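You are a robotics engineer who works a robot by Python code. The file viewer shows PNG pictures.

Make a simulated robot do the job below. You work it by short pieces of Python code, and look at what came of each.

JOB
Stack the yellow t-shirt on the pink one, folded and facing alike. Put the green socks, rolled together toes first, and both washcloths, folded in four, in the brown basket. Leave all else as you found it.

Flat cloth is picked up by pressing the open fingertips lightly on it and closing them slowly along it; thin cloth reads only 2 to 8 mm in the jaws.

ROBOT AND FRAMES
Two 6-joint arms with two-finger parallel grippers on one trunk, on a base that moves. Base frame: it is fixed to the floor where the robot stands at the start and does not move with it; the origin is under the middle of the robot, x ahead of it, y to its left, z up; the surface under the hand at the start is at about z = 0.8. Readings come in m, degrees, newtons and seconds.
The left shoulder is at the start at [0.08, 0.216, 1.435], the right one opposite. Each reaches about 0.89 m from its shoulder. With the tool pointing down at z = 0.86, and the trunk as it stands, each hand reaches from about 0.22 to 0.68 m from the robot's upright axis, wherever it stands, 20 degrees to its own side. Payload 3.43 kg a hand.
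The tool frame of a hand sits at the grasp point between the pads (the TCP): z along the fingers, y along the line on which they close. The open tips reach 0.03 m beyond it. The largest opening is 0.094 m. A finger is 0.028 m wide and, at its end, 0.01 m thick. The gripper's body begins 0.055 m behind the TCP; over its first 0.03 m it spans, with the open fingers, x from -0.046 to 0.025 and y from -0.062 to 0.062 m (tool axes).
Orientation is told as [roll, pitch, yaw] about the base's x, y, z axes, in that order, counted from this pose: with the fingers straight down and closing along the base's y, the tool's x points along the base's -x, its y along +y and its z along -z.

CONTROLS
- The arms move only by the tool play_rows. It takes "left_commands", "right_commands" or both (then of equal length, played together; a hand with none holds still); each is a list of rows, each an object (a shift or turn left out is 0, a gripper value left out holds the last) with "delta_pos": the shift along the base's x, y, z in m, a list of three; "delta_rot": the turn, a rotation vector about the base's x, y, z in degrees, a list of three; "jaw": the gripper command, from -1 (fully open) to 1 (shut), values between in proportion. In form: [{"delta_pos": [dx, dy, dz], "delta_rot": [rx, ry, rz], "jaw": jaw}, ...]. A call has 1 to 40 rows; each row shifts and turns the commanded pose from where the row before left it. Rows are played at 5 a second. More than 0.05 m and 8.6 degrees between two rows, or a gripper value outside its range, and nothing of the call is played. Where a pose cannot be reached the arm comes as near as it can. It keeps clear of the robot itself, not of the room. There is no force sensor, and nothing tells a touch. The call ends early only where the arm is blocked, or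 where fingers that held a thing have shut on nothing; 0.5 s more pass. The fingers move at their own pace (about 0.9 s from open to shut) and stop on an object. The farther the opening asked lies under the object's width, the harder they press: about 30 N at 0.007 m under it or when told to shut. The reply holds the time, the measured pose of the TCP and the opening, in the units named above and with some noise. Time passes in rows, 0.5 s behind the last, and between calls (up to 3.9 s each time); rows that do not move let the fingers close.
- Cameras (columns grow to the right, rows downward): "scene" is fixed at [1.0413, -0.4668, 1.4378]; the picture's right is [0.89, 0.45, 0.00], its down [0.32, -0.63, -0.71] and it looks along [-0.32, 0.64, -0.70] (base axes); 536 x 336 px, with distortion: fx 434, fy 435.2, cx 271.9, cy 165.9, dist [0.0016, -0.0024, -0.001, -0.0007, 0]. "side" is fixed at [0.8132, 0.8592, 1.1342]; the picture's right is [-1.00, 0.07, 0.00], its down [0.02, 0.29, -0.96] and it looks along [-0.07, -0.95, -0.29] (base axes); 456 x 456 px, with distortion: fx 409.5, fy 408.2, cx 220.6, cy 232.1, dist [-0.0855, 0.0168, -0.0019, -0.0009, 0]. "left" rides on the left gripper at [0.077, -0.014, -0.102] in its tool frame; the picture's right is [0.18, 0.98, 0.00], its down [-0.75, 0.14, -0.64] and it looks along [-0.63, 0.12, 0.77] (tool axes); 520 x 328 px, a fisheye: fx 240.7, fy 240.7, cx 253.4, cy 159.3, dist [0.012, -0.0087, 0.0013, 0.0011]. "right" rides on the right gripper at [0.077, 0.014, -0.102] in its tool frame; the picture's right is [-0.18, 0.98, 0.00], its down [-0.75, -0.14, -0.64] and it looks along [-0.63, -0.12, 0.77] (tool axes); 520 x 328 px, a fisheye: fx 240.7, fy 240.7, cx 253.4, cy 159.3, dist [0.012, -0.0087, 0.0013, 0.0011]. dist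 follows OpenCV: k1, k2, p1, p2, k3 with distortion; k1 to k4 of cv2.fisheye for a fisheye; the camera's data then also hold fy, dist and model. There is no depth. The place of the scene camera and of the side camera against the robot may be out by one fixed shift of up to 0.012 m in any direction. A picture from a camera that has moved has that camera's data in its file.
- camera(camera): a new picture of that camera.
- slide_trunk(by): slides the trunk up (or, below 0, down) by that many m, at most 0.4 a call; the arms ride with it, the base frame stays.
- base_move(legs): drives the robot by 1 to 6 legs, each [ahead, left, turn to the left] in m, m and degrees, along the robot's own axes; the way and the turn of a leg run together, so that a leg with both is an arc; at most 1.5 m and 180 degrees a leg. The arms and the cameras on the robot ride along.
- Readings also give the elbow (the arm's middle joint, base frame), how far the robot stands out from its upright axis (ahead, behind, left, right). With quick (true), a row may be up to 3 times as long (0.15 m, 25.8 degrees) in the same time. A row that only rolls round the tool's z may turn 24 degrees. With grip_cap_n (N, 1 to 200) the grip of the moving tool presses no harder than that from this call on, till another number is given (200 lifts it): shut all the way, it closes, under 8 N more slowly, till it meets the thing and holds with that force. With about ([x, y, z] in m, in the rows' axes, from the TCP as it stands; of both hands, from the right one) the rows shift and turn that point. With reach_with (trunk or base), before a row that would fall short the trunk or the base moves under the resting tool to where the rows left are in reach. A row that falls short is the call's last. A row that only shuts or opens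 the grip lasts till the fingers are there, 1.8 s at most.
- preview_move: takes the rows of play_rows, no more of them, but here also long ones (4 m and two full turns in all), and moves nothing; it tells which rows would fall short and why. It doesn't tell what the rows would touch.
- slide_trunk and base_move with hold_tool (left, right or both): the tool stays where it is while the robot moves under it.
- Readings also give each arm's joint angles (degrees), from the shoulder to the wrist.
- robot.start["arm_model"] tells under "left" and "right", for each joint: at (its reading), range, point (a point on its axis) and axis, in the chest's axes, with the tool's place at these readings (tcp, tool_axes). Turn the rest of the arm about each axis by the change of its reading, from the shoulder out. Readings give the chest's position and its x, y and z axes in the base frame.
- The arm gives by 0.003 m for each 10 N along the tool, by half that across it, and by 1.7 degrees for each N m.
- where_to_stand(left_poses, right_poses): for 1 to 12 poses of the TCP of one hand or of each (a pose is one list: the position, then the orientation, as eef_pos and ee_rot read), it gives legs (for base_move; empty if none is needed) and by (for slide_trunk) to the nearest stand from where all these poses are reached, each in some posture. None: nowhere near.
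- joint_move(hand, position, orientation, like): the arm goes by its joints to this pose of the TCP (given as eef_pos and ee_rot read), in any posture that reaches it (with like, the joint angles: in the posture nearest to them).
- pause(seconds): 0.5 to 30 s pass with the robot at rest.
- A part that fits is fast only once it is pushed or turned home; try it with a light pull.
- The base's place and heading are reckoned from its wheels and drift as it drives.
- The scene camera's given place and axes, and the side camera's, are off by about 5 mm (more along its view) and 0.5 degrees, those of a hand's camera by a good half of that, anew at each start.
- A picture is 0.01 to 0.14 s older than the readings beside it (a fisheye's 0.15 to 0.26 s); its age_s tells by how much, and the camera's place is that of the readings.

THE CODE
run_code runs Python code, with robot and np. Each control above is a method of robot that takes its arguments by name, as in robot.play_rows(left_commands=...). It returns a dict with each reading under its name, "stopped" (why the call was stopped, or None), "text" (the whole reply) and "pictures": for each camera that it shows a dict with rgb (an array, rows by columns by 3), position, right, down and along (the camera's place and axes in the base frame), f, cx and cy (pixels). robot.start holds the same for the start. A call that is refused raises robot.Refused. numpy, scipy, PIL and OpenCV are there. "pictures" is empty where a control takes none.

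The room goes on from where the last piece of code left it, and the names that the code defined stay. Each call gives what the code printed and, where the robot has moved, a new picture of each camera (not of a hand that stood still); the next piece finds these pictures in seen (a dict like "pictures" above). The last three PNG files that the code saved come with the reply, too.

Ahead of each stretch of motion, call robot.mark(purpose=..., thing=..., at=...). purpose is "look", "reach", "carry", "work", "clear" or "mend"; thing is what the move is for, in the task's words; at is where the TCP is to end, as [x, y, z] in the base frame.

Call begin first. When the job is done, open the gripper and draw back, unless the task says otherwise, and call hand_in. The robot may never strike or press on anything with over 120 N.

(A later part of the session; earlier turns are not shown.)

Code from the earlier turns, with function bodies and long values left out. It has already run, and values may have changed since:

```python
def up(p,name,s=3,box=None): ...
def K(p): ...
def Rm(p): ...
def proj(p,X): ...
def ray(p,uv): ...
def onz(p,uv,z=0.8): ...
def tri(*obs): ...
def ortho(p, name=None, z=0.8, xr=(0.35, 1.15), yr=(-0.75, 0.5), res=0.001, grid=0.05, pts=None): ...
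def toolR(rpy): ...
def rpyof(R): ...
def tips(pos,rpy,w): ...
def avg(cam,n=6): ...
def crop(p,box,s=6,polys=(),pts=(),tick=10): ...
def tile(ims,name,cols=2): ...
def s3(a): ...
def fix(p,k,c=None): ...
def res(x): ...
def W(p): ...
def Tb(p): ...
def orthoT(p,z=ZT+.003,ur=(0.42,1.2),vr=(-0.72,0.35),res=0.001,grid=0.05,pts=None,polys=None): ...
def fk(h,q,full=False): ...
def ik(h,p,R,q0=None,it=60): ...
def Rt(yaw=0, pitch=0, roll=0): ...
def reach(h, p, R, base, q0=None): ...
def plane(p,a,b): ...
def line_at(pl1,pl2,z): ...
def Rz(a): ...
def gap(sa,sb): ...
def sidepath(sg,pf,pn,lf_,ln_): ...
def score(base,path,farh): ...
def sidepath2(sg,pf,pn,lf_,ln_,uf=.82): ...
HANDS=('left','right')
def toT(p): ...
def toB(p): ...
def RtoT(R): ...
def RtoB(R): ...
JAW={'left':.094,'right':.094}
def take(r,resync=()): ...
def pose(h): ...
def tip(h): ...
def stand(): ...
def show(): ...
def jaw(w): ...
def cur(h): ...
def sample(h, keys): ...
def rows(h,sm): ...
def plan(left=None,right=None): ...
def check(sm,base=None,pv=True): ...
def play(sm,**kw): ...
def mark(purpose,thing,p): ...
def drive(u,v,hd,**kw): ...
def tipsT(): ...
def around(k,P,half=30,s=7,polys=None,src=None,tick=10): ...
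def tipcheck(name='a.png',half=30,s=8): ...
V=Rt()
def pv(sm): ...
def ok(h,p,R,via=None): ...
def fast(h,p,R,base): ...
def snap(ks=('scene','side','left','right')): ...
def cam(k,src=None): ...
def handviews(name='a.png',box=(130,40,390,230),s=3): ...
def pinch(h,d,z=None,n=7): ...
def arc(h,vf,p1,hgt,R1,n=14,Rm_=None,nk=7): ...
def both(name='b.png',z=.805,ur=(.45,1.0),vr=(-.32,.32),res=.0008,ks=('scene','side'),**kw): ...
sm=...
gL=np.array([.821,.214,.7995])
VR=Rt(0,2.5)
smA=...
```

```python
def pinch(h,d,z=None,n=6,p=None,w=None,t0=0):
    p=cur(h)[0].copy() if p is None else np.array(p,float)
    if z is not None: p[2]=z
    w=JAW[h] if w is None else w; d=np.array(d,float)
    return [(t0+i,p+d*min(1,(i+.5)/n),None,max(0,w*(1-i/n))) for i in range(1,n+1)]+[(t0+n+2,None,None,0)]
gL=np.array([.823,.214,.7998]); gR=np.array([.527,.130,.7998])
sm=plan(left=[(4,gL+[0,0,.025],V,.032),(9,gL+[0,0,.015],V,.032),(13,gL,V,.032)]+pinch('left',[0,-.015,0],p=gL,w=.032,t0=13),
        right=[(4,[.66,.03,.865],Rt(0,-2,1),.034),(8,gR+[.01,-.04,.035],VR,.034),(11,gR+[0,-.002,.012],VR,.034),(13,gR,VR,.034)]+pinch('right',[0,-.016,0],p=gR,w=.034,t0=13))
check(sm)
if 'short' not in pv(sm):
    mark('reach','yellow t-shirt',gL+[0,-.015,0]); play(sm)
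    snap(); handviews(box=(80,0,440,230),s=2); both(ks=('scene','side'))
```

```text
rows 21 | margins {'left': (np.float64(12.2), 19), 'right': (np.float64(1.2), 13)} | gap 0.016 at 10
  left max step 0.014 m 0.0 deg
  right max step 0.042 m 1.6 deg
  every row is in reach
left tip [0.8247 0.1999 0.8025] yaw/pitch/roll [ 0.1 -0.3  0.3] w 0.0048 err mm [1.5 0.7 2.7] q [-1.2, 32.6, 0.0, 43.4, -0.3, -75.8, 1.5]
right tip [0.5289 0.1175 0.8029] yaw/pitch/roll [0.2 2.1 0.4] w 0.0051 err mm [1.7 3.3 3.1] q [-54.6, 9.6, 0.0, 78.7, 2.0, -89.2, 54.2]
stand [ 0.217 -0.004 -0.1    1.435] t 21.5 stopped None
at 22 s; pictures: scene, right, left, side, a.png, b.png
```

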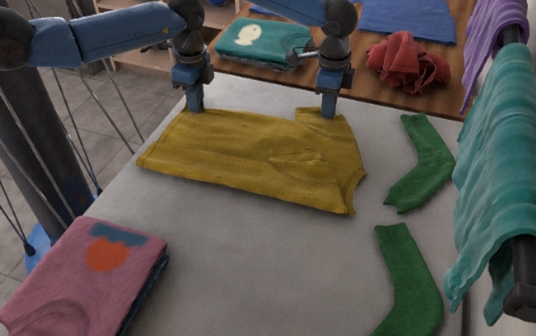

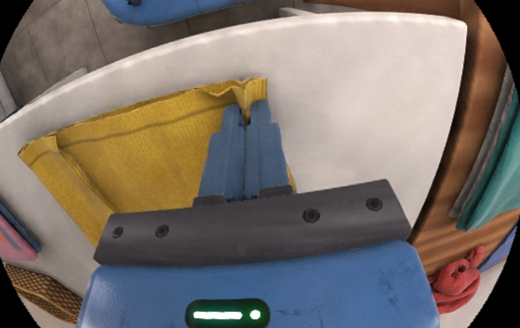

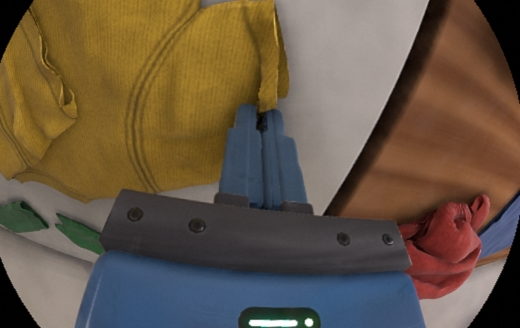

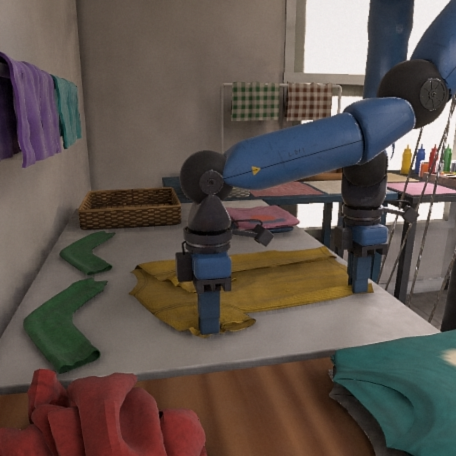

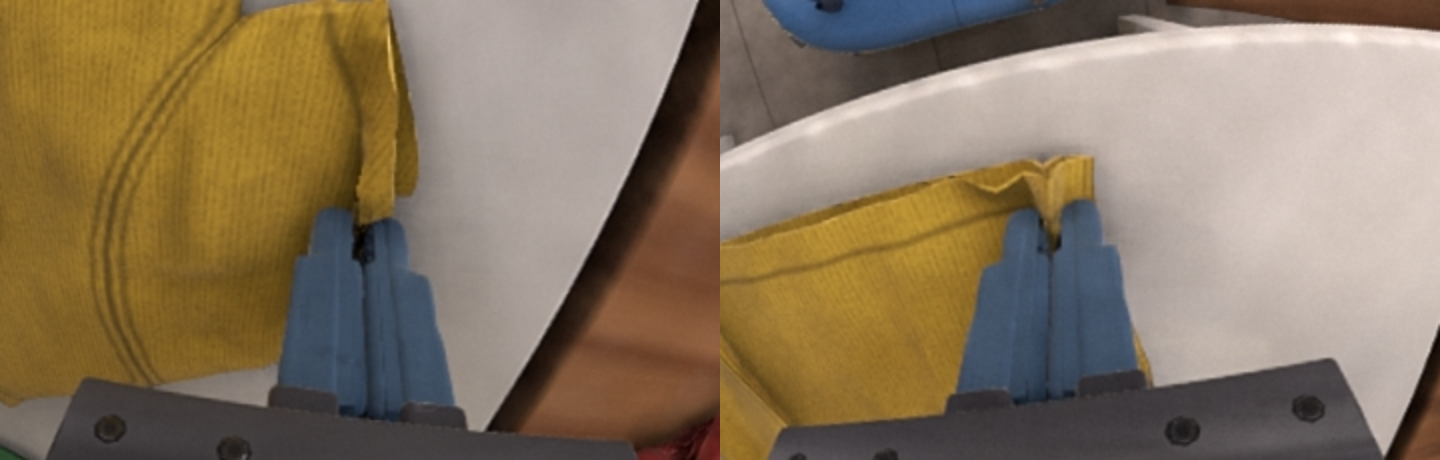

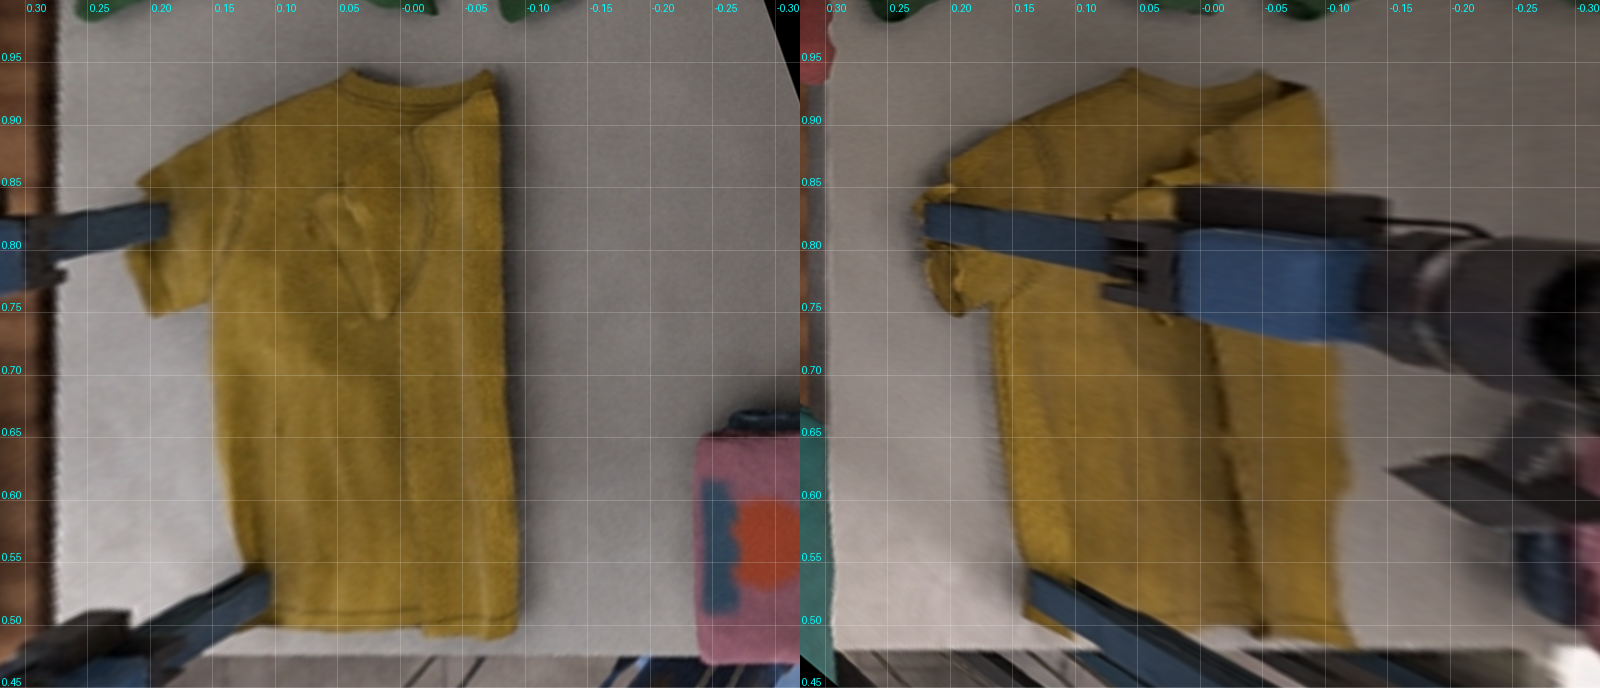

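```python
La=arc('left',0,[.823,-.022,.822],.092,Rt(0,-16,10)); Ra_=arc('right',0,[.526,.047,.815],.026,Rt(0,0,28),Rm_=Rt(0,0,20))
sm=plan(left=La,right=Ra_); check(sm)
if 'short' not in pv(sm):
    mark('work','yellow t-shirt',[.823,-.022,.822]); play(sm)
    snap(); handviews(box=(80,0,440,230),s=2); both(ks=('scene','side'))
    smB=plan(left=[(2,[.822,-.024,.823],Rt(0,-14,6),.026),(4,[.82,-.04,.820],Rt(0,-11,-1),.03),(8,[.818,-.08,.820],Rt(0,-10,-12),.03),(11,[.785,-.07,.875],Rt(0,-10,-10),.036)],
         right=[(2,[.526,.041,.819],None,.02),(4,[.526,.023,.826],None,.026),(6,[.528,-.01,.842],None,.03),(9,[.54,-.09,.875],Rt(0,0,12),.036)])
    check(smB)
```

```text
rows 14 | margins {'left': (np.float64(10.6), 14), 'right': (np.float64(3.2), 1)} | gap 0.029 at 2
  left max step 0.032 m 1.7 deg
  right max step 0.011 m 3.6 deg
  every row is in reach
left tip [ 0.8243 -0.0222  0.822 ] yaw/pitch/roll [ -0.  -16.1  10. ] w 0.0044 err mm [ 1.3 -0.2  0. ] q [-30.5, 34.4, 0.0, 41.6, -17.9, -67.8, 34.7]
right tip [0.5272 0.0481 0.8146] yaw/pitch/roll [-0.1  0.2 27.8] w 0.0048 err mm [ 1.3  1.2 -0.4] q [-34.8, -11.6, 0.0, 99.2, 23.8, -72.5, 30.5]
stand [ 0.219 -0.004 -0.1    1.435] t 24.9 stopped None
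rows 11 | margins {'left': (np.float64(10.2), 7), 'right': (np.float64(17.3), 9)} | gap 0.051 at 1
  left max step 0.031 m 3.8 deg
  right max step 0.031 m 5.3 deg
  every row is in reach
at 25 s; pictures: scene, right, left, side, a.png, b.png
```

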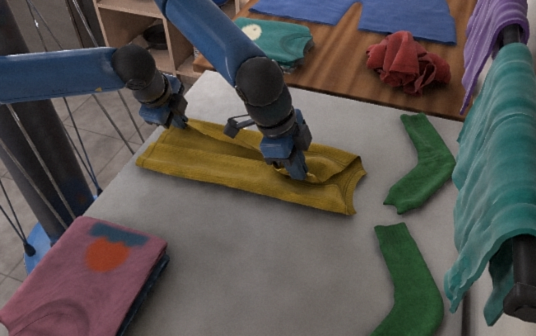

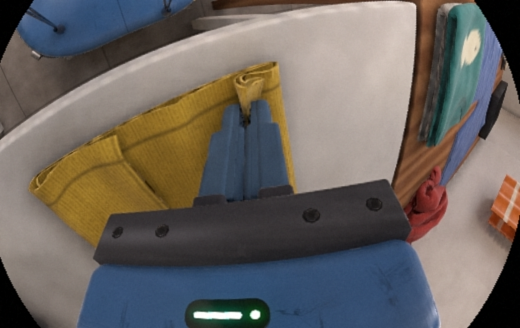

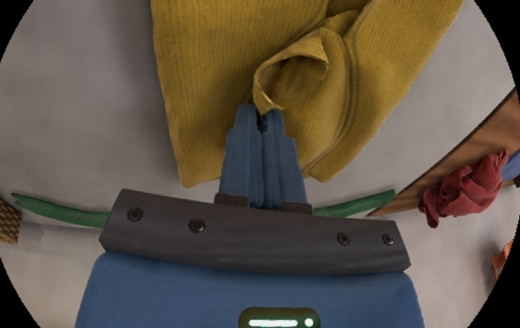

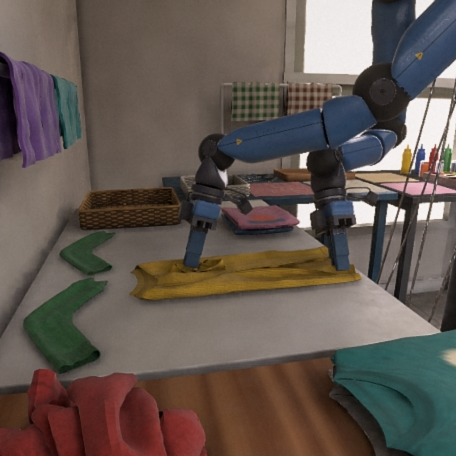

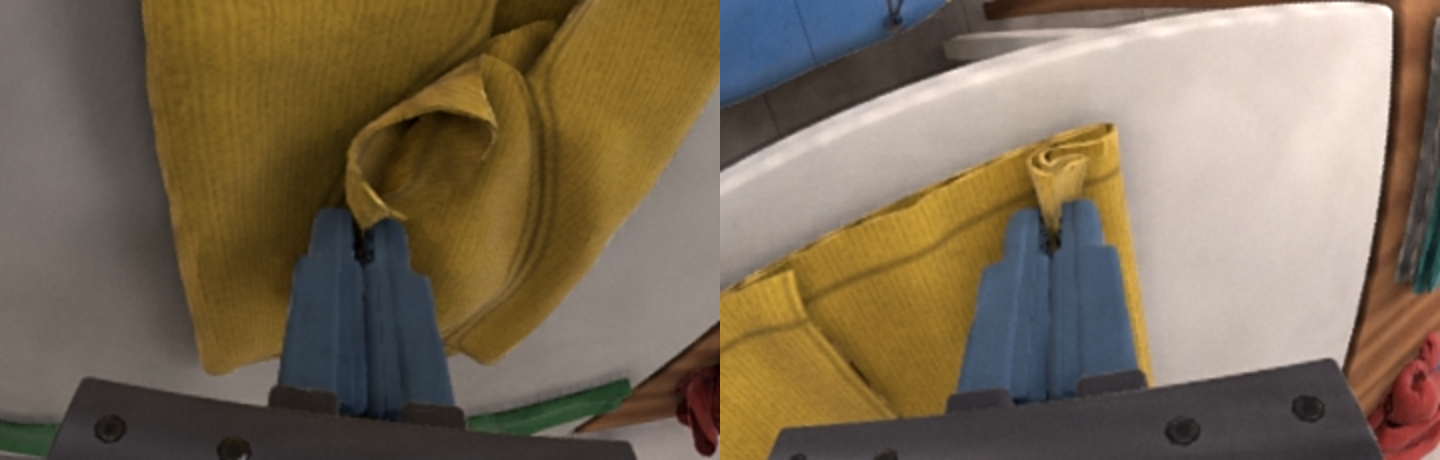

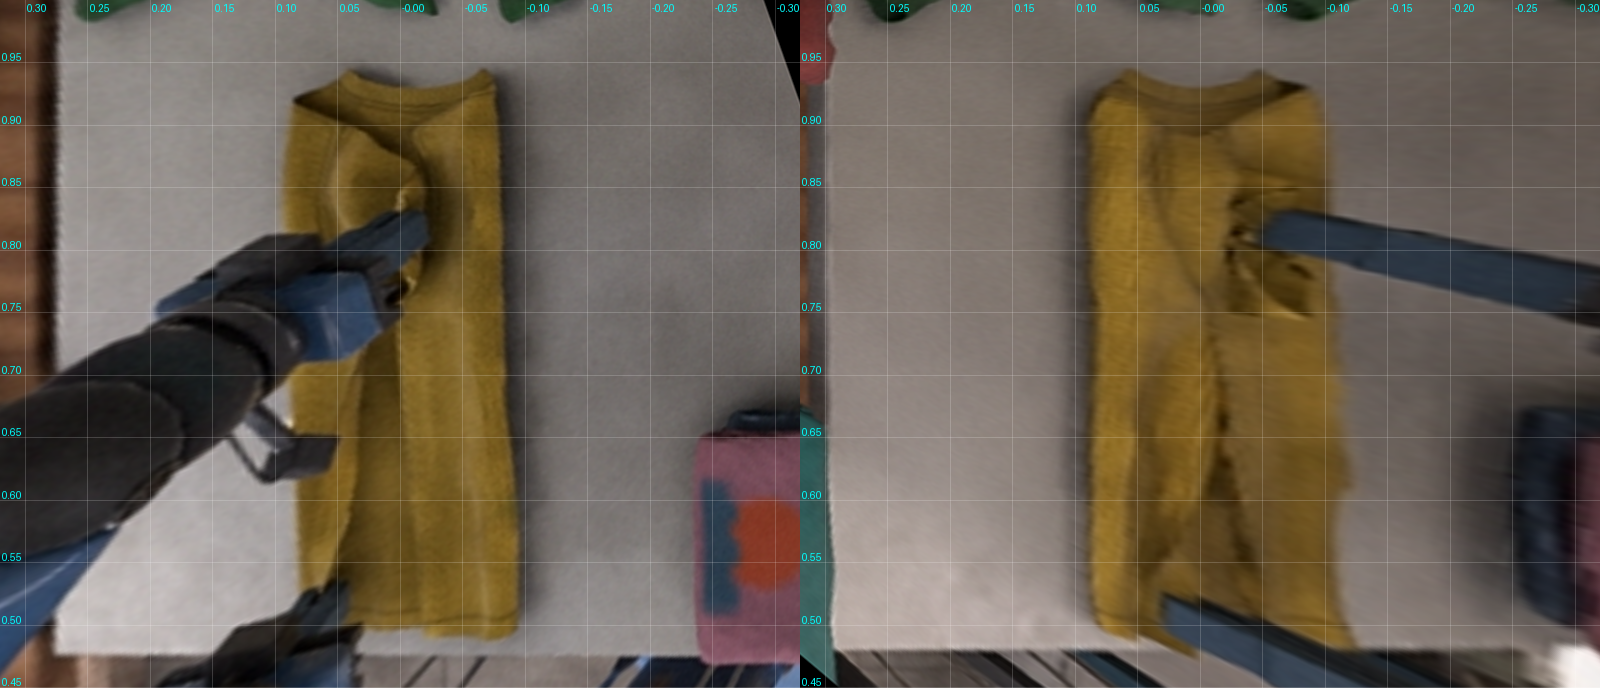

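```python
mark('clear','yellow t-shirt',[.785,-.07,.875]); play(smB)
snap(); handviews(box=(60,0,460,230),s=2); both(ks=('scene','side'),z=.81); crop(cam('side'),(110,190,400,340),5,tick=0).save('c.png')
```

```text
left tip [ 0.7857 -0.0701  0.8749] yaw/pitch/roll [  0.1  -9.9 -10.2] w 0.036 err mm [ 0.7  0.  -0.1] q [-28.1, 25.1, 0.0, 68.0, 4.2, -79.5, 29.0]
right tip [ 0.5414 -0.0896  0.8748] yaw/pitch/roll [-0.1 -0.  12. ] w 0.0371 err mm [ 1.4  0.4 -0.2] q [-18.8, -15.7, 0.0, 117.4, 11.4, -97.7, 20.7]
stand [ 0.219 -0.005 -0.1    1.435] t 27.9 stopped None
at 28 s; pictures: scene, right, left, side, a.png, b.png, c.png
```

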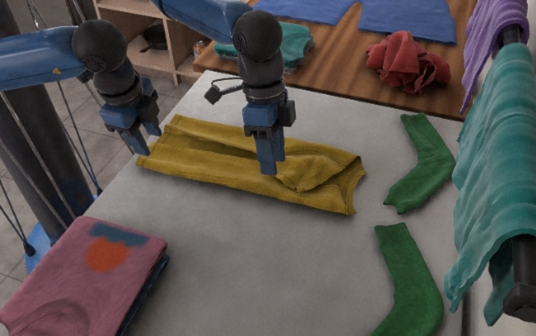

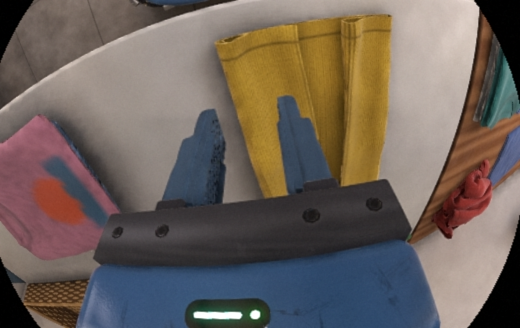

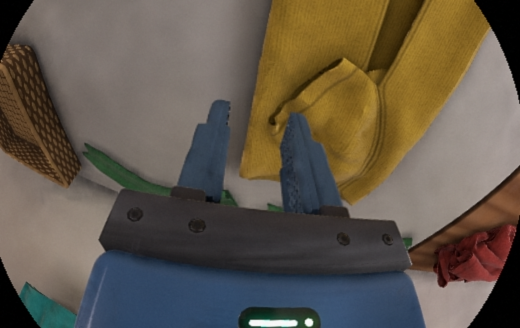

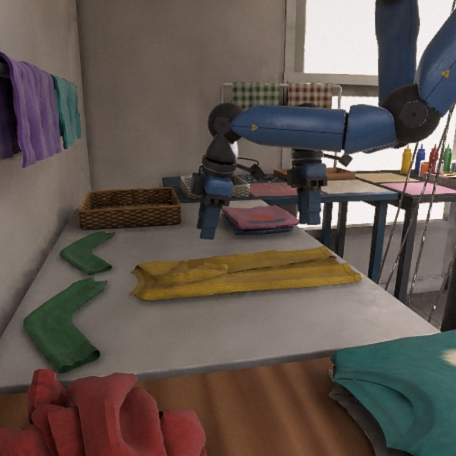

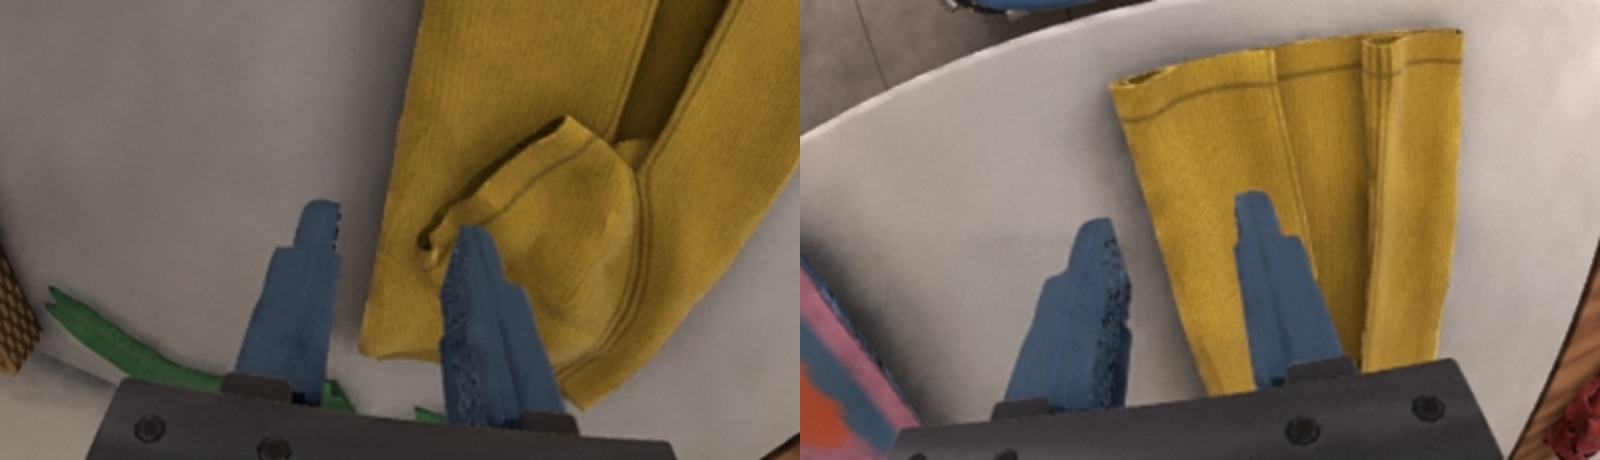

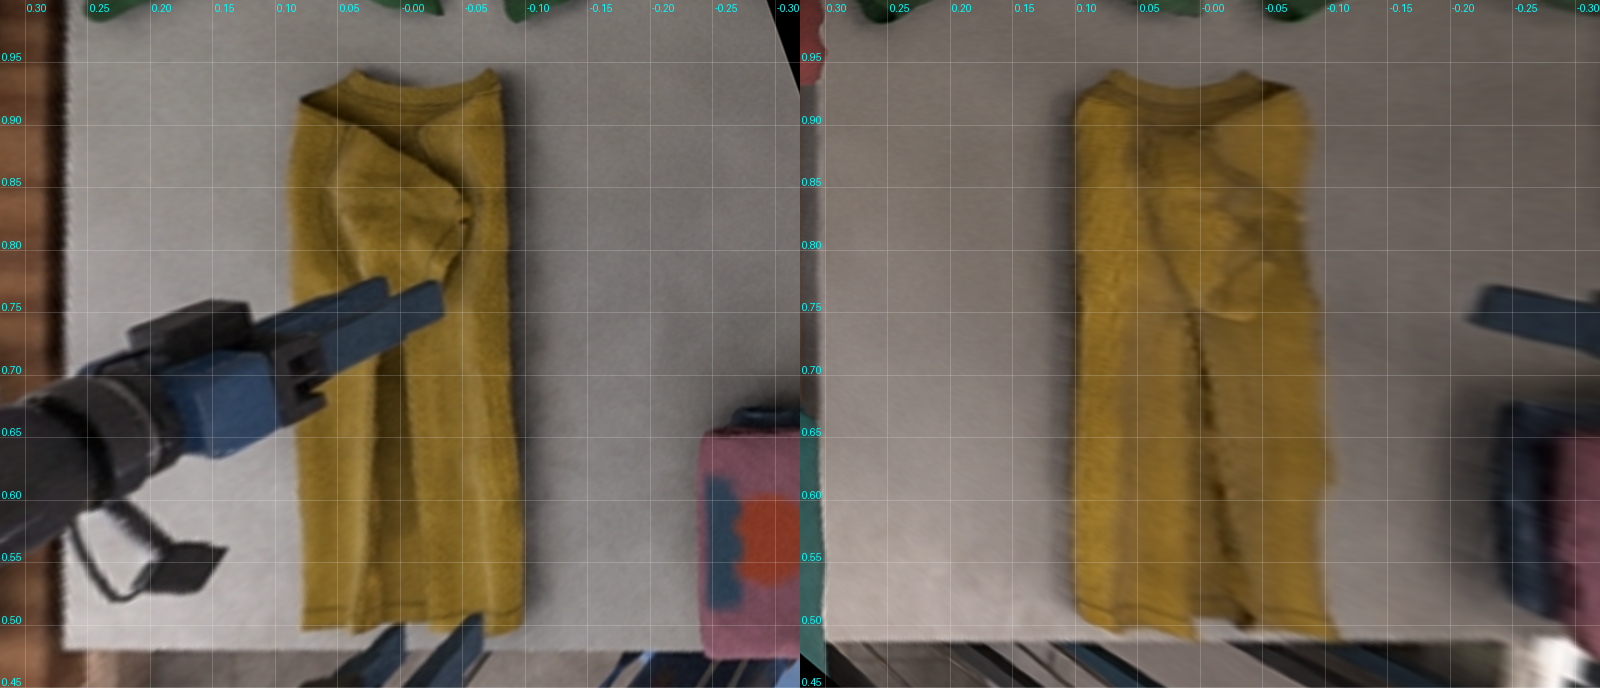

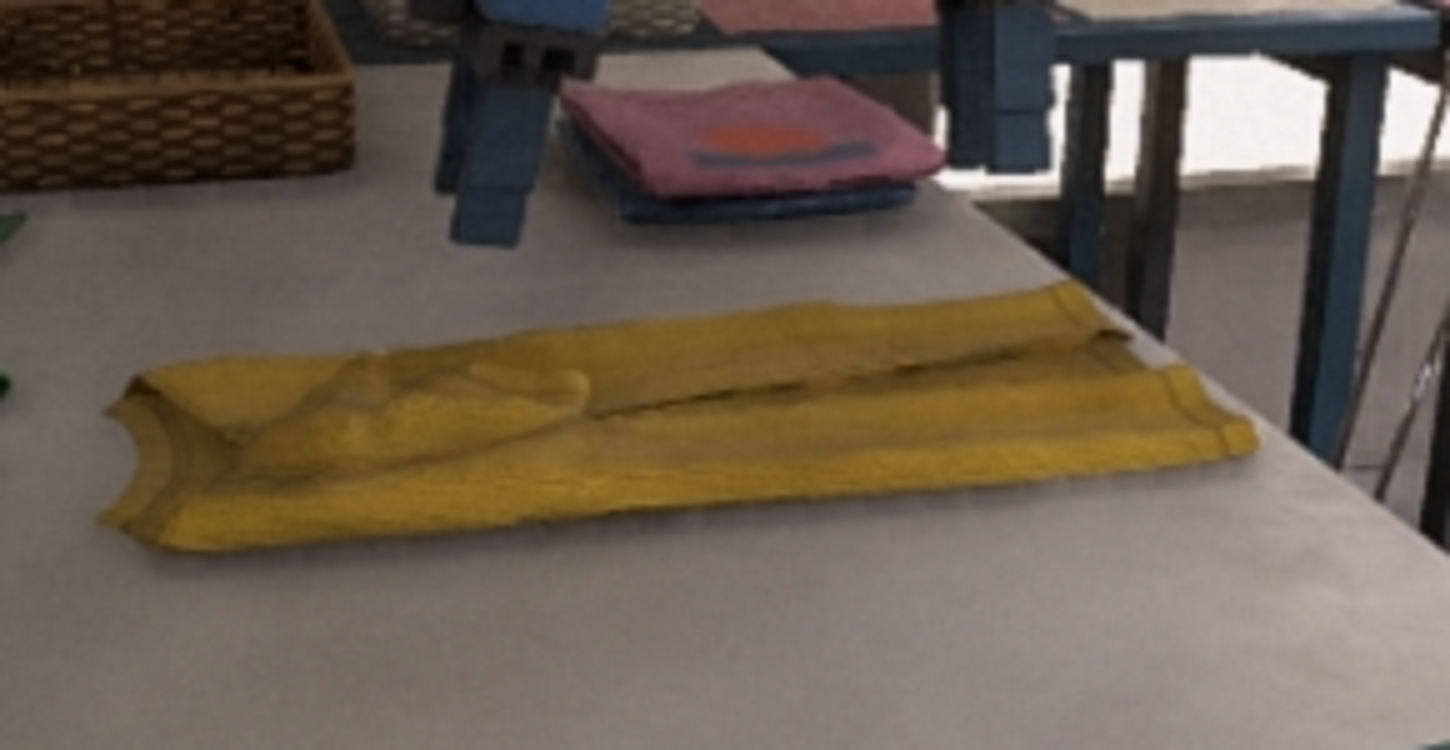

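```python
def RL(p=0,r=-3): return Rt(-90,p,r)
def RR(p=0,r=3): return Rt(90,p,r)
for cz in (1.435,1.40,1.37,1.35):
    b=stand()[:3]+(cz,); s=''
    for u,z,pp in ((.515,.8,-5),(.56,.88,-10),(.70,.95,-15),(.84,.9,-12),(.897,.828,-12),(.955,.826,-26),(.745,.8,-10)):
        a=fast('left',np.array([u,.058,z])-.03*RL(pp)[:,2],RL(pp),b); c=fast('right',np.array([u,-.072,z])-.03*RR(pp)[:,2],RR(pp),b)
        s+=' | %.0f %.0f %.3f'%(a[0],c[0],gap(a[1],c[1]))
    print(cz,s)
gL=np.array([.514,.058,.8]); gR=np.array([.511,-.072,.8])
sm=plan(left=[(5,[.68,.06,.885],Rt(-35,-8,-5),.04),(11,gL+[0,0,.04],RL(-6),.04),(15,gL,RL(-6),.04)],
        right=[(5,[.53,-.12,.875],Rt(40,-2,8),.04),(11,gR+[0,0,.04],RR(-6),.04),(15,gR,RR(-6),.04)])
check(sm)
tile([orthoT(cam(k),z=.805,ur=(.46,.6),vr=(-.13,.12),res=.0003,grid=.02) for k in ('right','scene')],'a.png')
```

```text
1.435  | 21 22 0.031 | 22 22 0.031 | 15 15 0.031 | 30 30 0.031 | 1 2 0.031 | -6 -6 0.030 | 38 38 0.031
1.4  | 21 22 0.031 | 15 16 0.031 | 9 9 0.031 | 24 24 0.031 | 11 11 0.031 | 4 4 0.030 | 33 33 0.031
1.37  | 21 21 0.031 | 10 10 0.031 | 3 3 0.031 | 19 19 0.031 | 18 18 0.031 | 12 12 0.030 | 27 27 0.031
1.35  | 17 17 0.031 | 6 6 0.031 | -0 -0 0.031 | 16 16 0.031 | 23 23 0.031 | 16 17 0.030 | 24 24 0.031
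rows 15 | margins {'left': (np.float64(19.5), 6), 'right': (np.float64(16.8), 2)} | gap 0.031 at 11
  left max step 0.042 m 9.2 deg
  right max step 0.015 m 8.5 deg
  every row is in reach
at 28 s; pictures: scene, side, a.png
```

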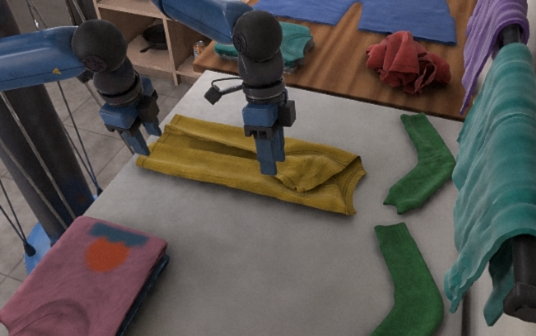

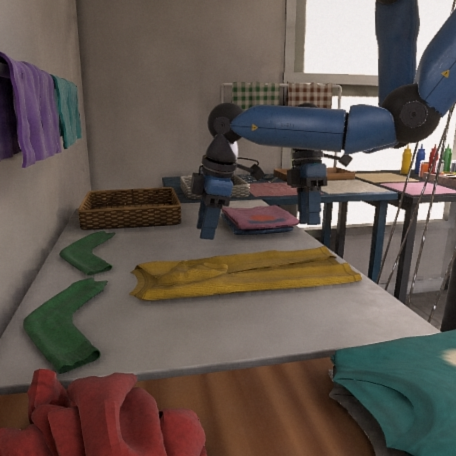

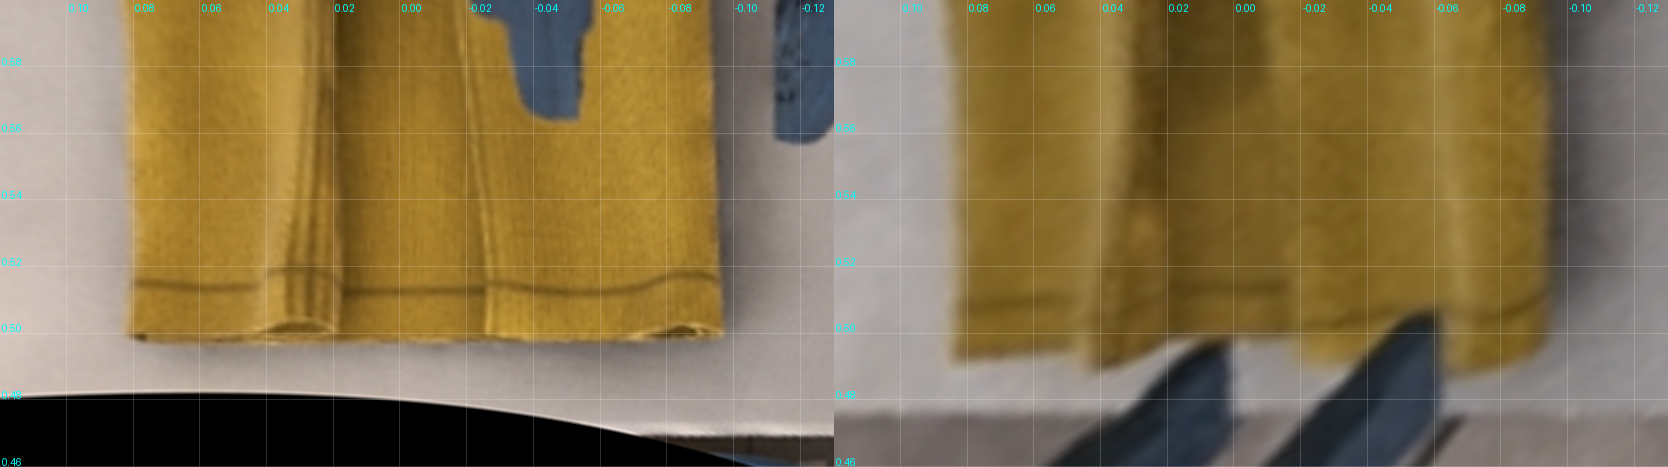

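```python
mark('reach','yellow t-shirt',[.535,.057,.802])
take(robot.slide_trunk(by=-0.05,hold_tool='both'),HANDS); show()
gL=np.array([.5155,.057,.8005]); gR=np.array([.5155,-.072,.8005])
def pinch2(p,w,d,R1,z1,t0,n=7):
    p=np.array(p,float); d=np.array(d,float); ks=[]
    for i in range(1,n+1):
        q=p+d*min(1,(i+.5)/n); q[2]=p[2]+(z1-p[2])*i/n; ks.append((t0+i,q,None if R1 is None else R1(i/n),max(0,w*(1-i/n))))
    return ks+[(t0+n+2,None,None,0)]
sm=plan(left=[(6,[.68,.06,.885],Rt(-42,-8,-5),.04),(12,gL+[.003,0,.04],RL(-6),.04),(15,gL+[0,0,.008],RL(-6),.04),(17,gL,RL(-6),.04)]+pinch2(gL,.04,[.016,0,0],lambda t:RL(-6-2*t),.802,17),
        right=[(6,[.53,-.11,.87],Rt(44,-2,8),.04),(12,gR+[0,0,.04],RR(-6),.04),(15,gR+[0,0,.008],RR(-6),.04),(17,gR,RR(-6),.04)]+pinch2(gR,.04,[.016,0,0],lambda t:RR(-6-2*t),.802,17))
check(sm)
if 'short' not in pv(sm):
    play(sm); snap(); handviews(box=(110,20,410,200),s=3); both(ks=('scene','side'),z=.81)
```

```text
left tip [ 0.7863 -0.0704  0.8755] yaw/pitch/roll [  0.1 -10.  -10.2] w 0.036 err mm [0. 0. 0.] q [-28.1, 25.4, 0.0, 76.7, 4.2, -88.5, 29.6]
right tip [ 0.5417 -0.0893  0.875 ] yaw/pitch/roll [-0.2 -0.1 12. ] w 0.0371 err mm [0. 0. 0.] q [-18.8, -14.2, 0.0, 125.5, 11.8, -106.9, 22.7]
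stand [ 0.219 -0.004 -0.1    1.385] t 29.3 stopped None
rows 26 | margins {'left': (np.float64(10.5), 7), 'right': (np.float64(7.7), 2)} | gap 0.030 at 24
  left max step 0.036 m 8.1 deg
  right max step 0.013 m 7.8 deg
  every row is in reach
left tip [0.531  0.0565 0.8039] yaw/pitch/roll [-90.3  -8.3  -2.9] w 0.0065 err mm [-0.7 -0.5  1.8] q [-35.5, -17.7, 0.0, 115.7, -2.5, -89.6, -54.6]
right tip [ 0.5304 -0.0708  0.8042] yaw/pitch/roll [90.5 -8.1  3.2] w 0.0068 err mm [-1.2  1.1  2.2] q [-34.5, -18.1, 0.0, 116.1, -2.0, -89.6, -56.0]
stand [ 0.217 -0.004 -0.1    1.385] t 34.6 stopped None
at 35 s; pictures: scene, right, left, side, a.png, b.png
```

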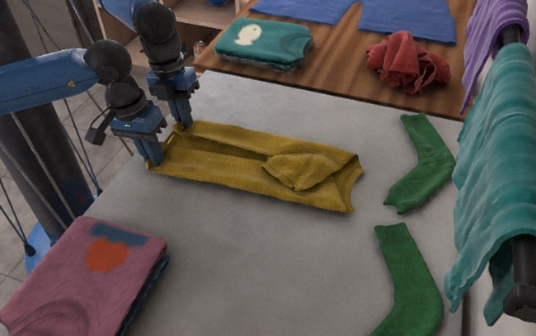

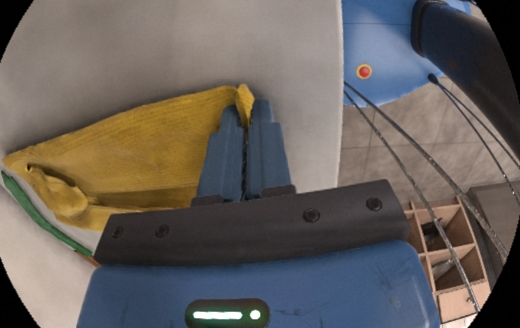

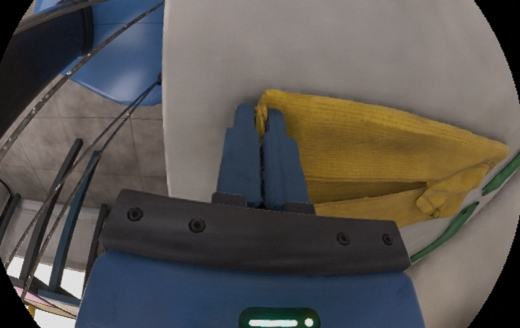

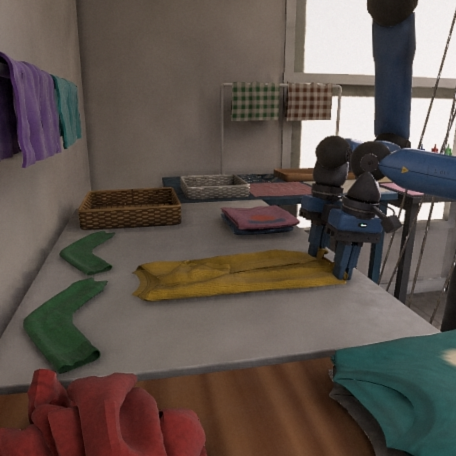

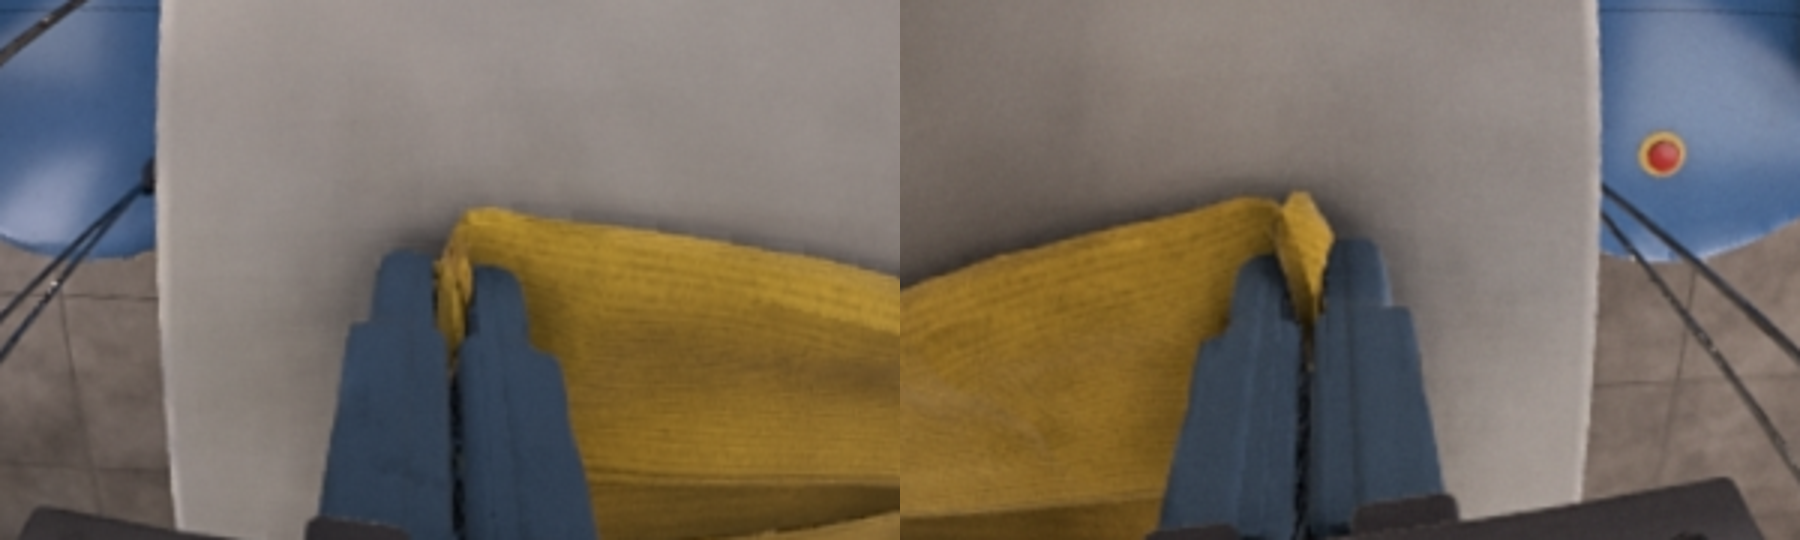

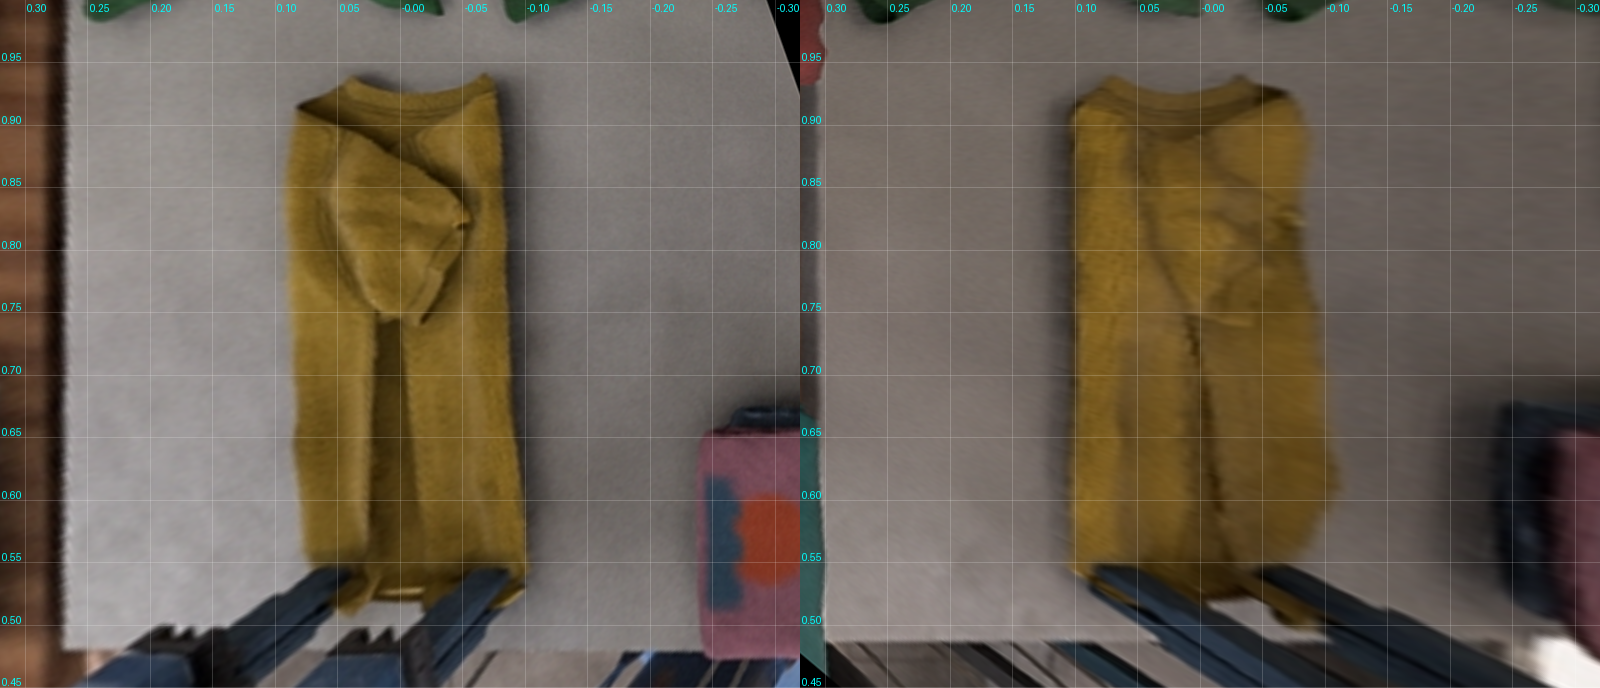

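```python
sm=plan(left=arc('left',0,[.888,.065,.829],.13,RL(-8),n=20,Rm_=RL(-14)),right=arc('right',0,[.888,-.064,.829],.13,RR(-8),n=20,Rm_=RR(-14)))
check(sm)
if 'short' not in pv(sm):
    mark('work','yellow t-shirt',[.888,-.064,.829]); play(sm); snap(); handviews(box=(40,20,480,220),s=2); both(ks=('scene','side'),z=.81,ur=(.6,1.05),vr=(-.2,.2),res=.0005); crop(cam('side'),(90,190,300,330),6,tick=0).save('c.png')
```

```text
rows 20 | margins {'left': (np.float64(5.3), 9), 'right': (np.float64(5.3), 9)} | gap 0.030 at 10
  left max step 0.035 m 0.7 deg
  right max step 0.035 m 0.7 deg
  every row is in reach
left tip [0.888  0.065  0.8287] yaw/pitch/roll [-90.   -8.6  -2.8] w 0.0065 err mm [-0.3 -0.1 -0.4] q [-13.5, 39.1, 0.0, 45.7, 0.7, -75.8, -76.3]
right tip [ 0.8883 -0.0634  0.8289] yaw/pitch/roll [90.1 -8.   2.8] w 0.0041 err mm [ 0.3  0.7 -0.1] q [-14.7, 40.8, 0.0, 42.6, 0.7, -75.0, -75.4]
stand [ 0.219 -0.004 -0.1    1.385] t 39.2 stopped None
at 39 s; pictures: scene, right, left, side, a.png, b.png, c.png
```

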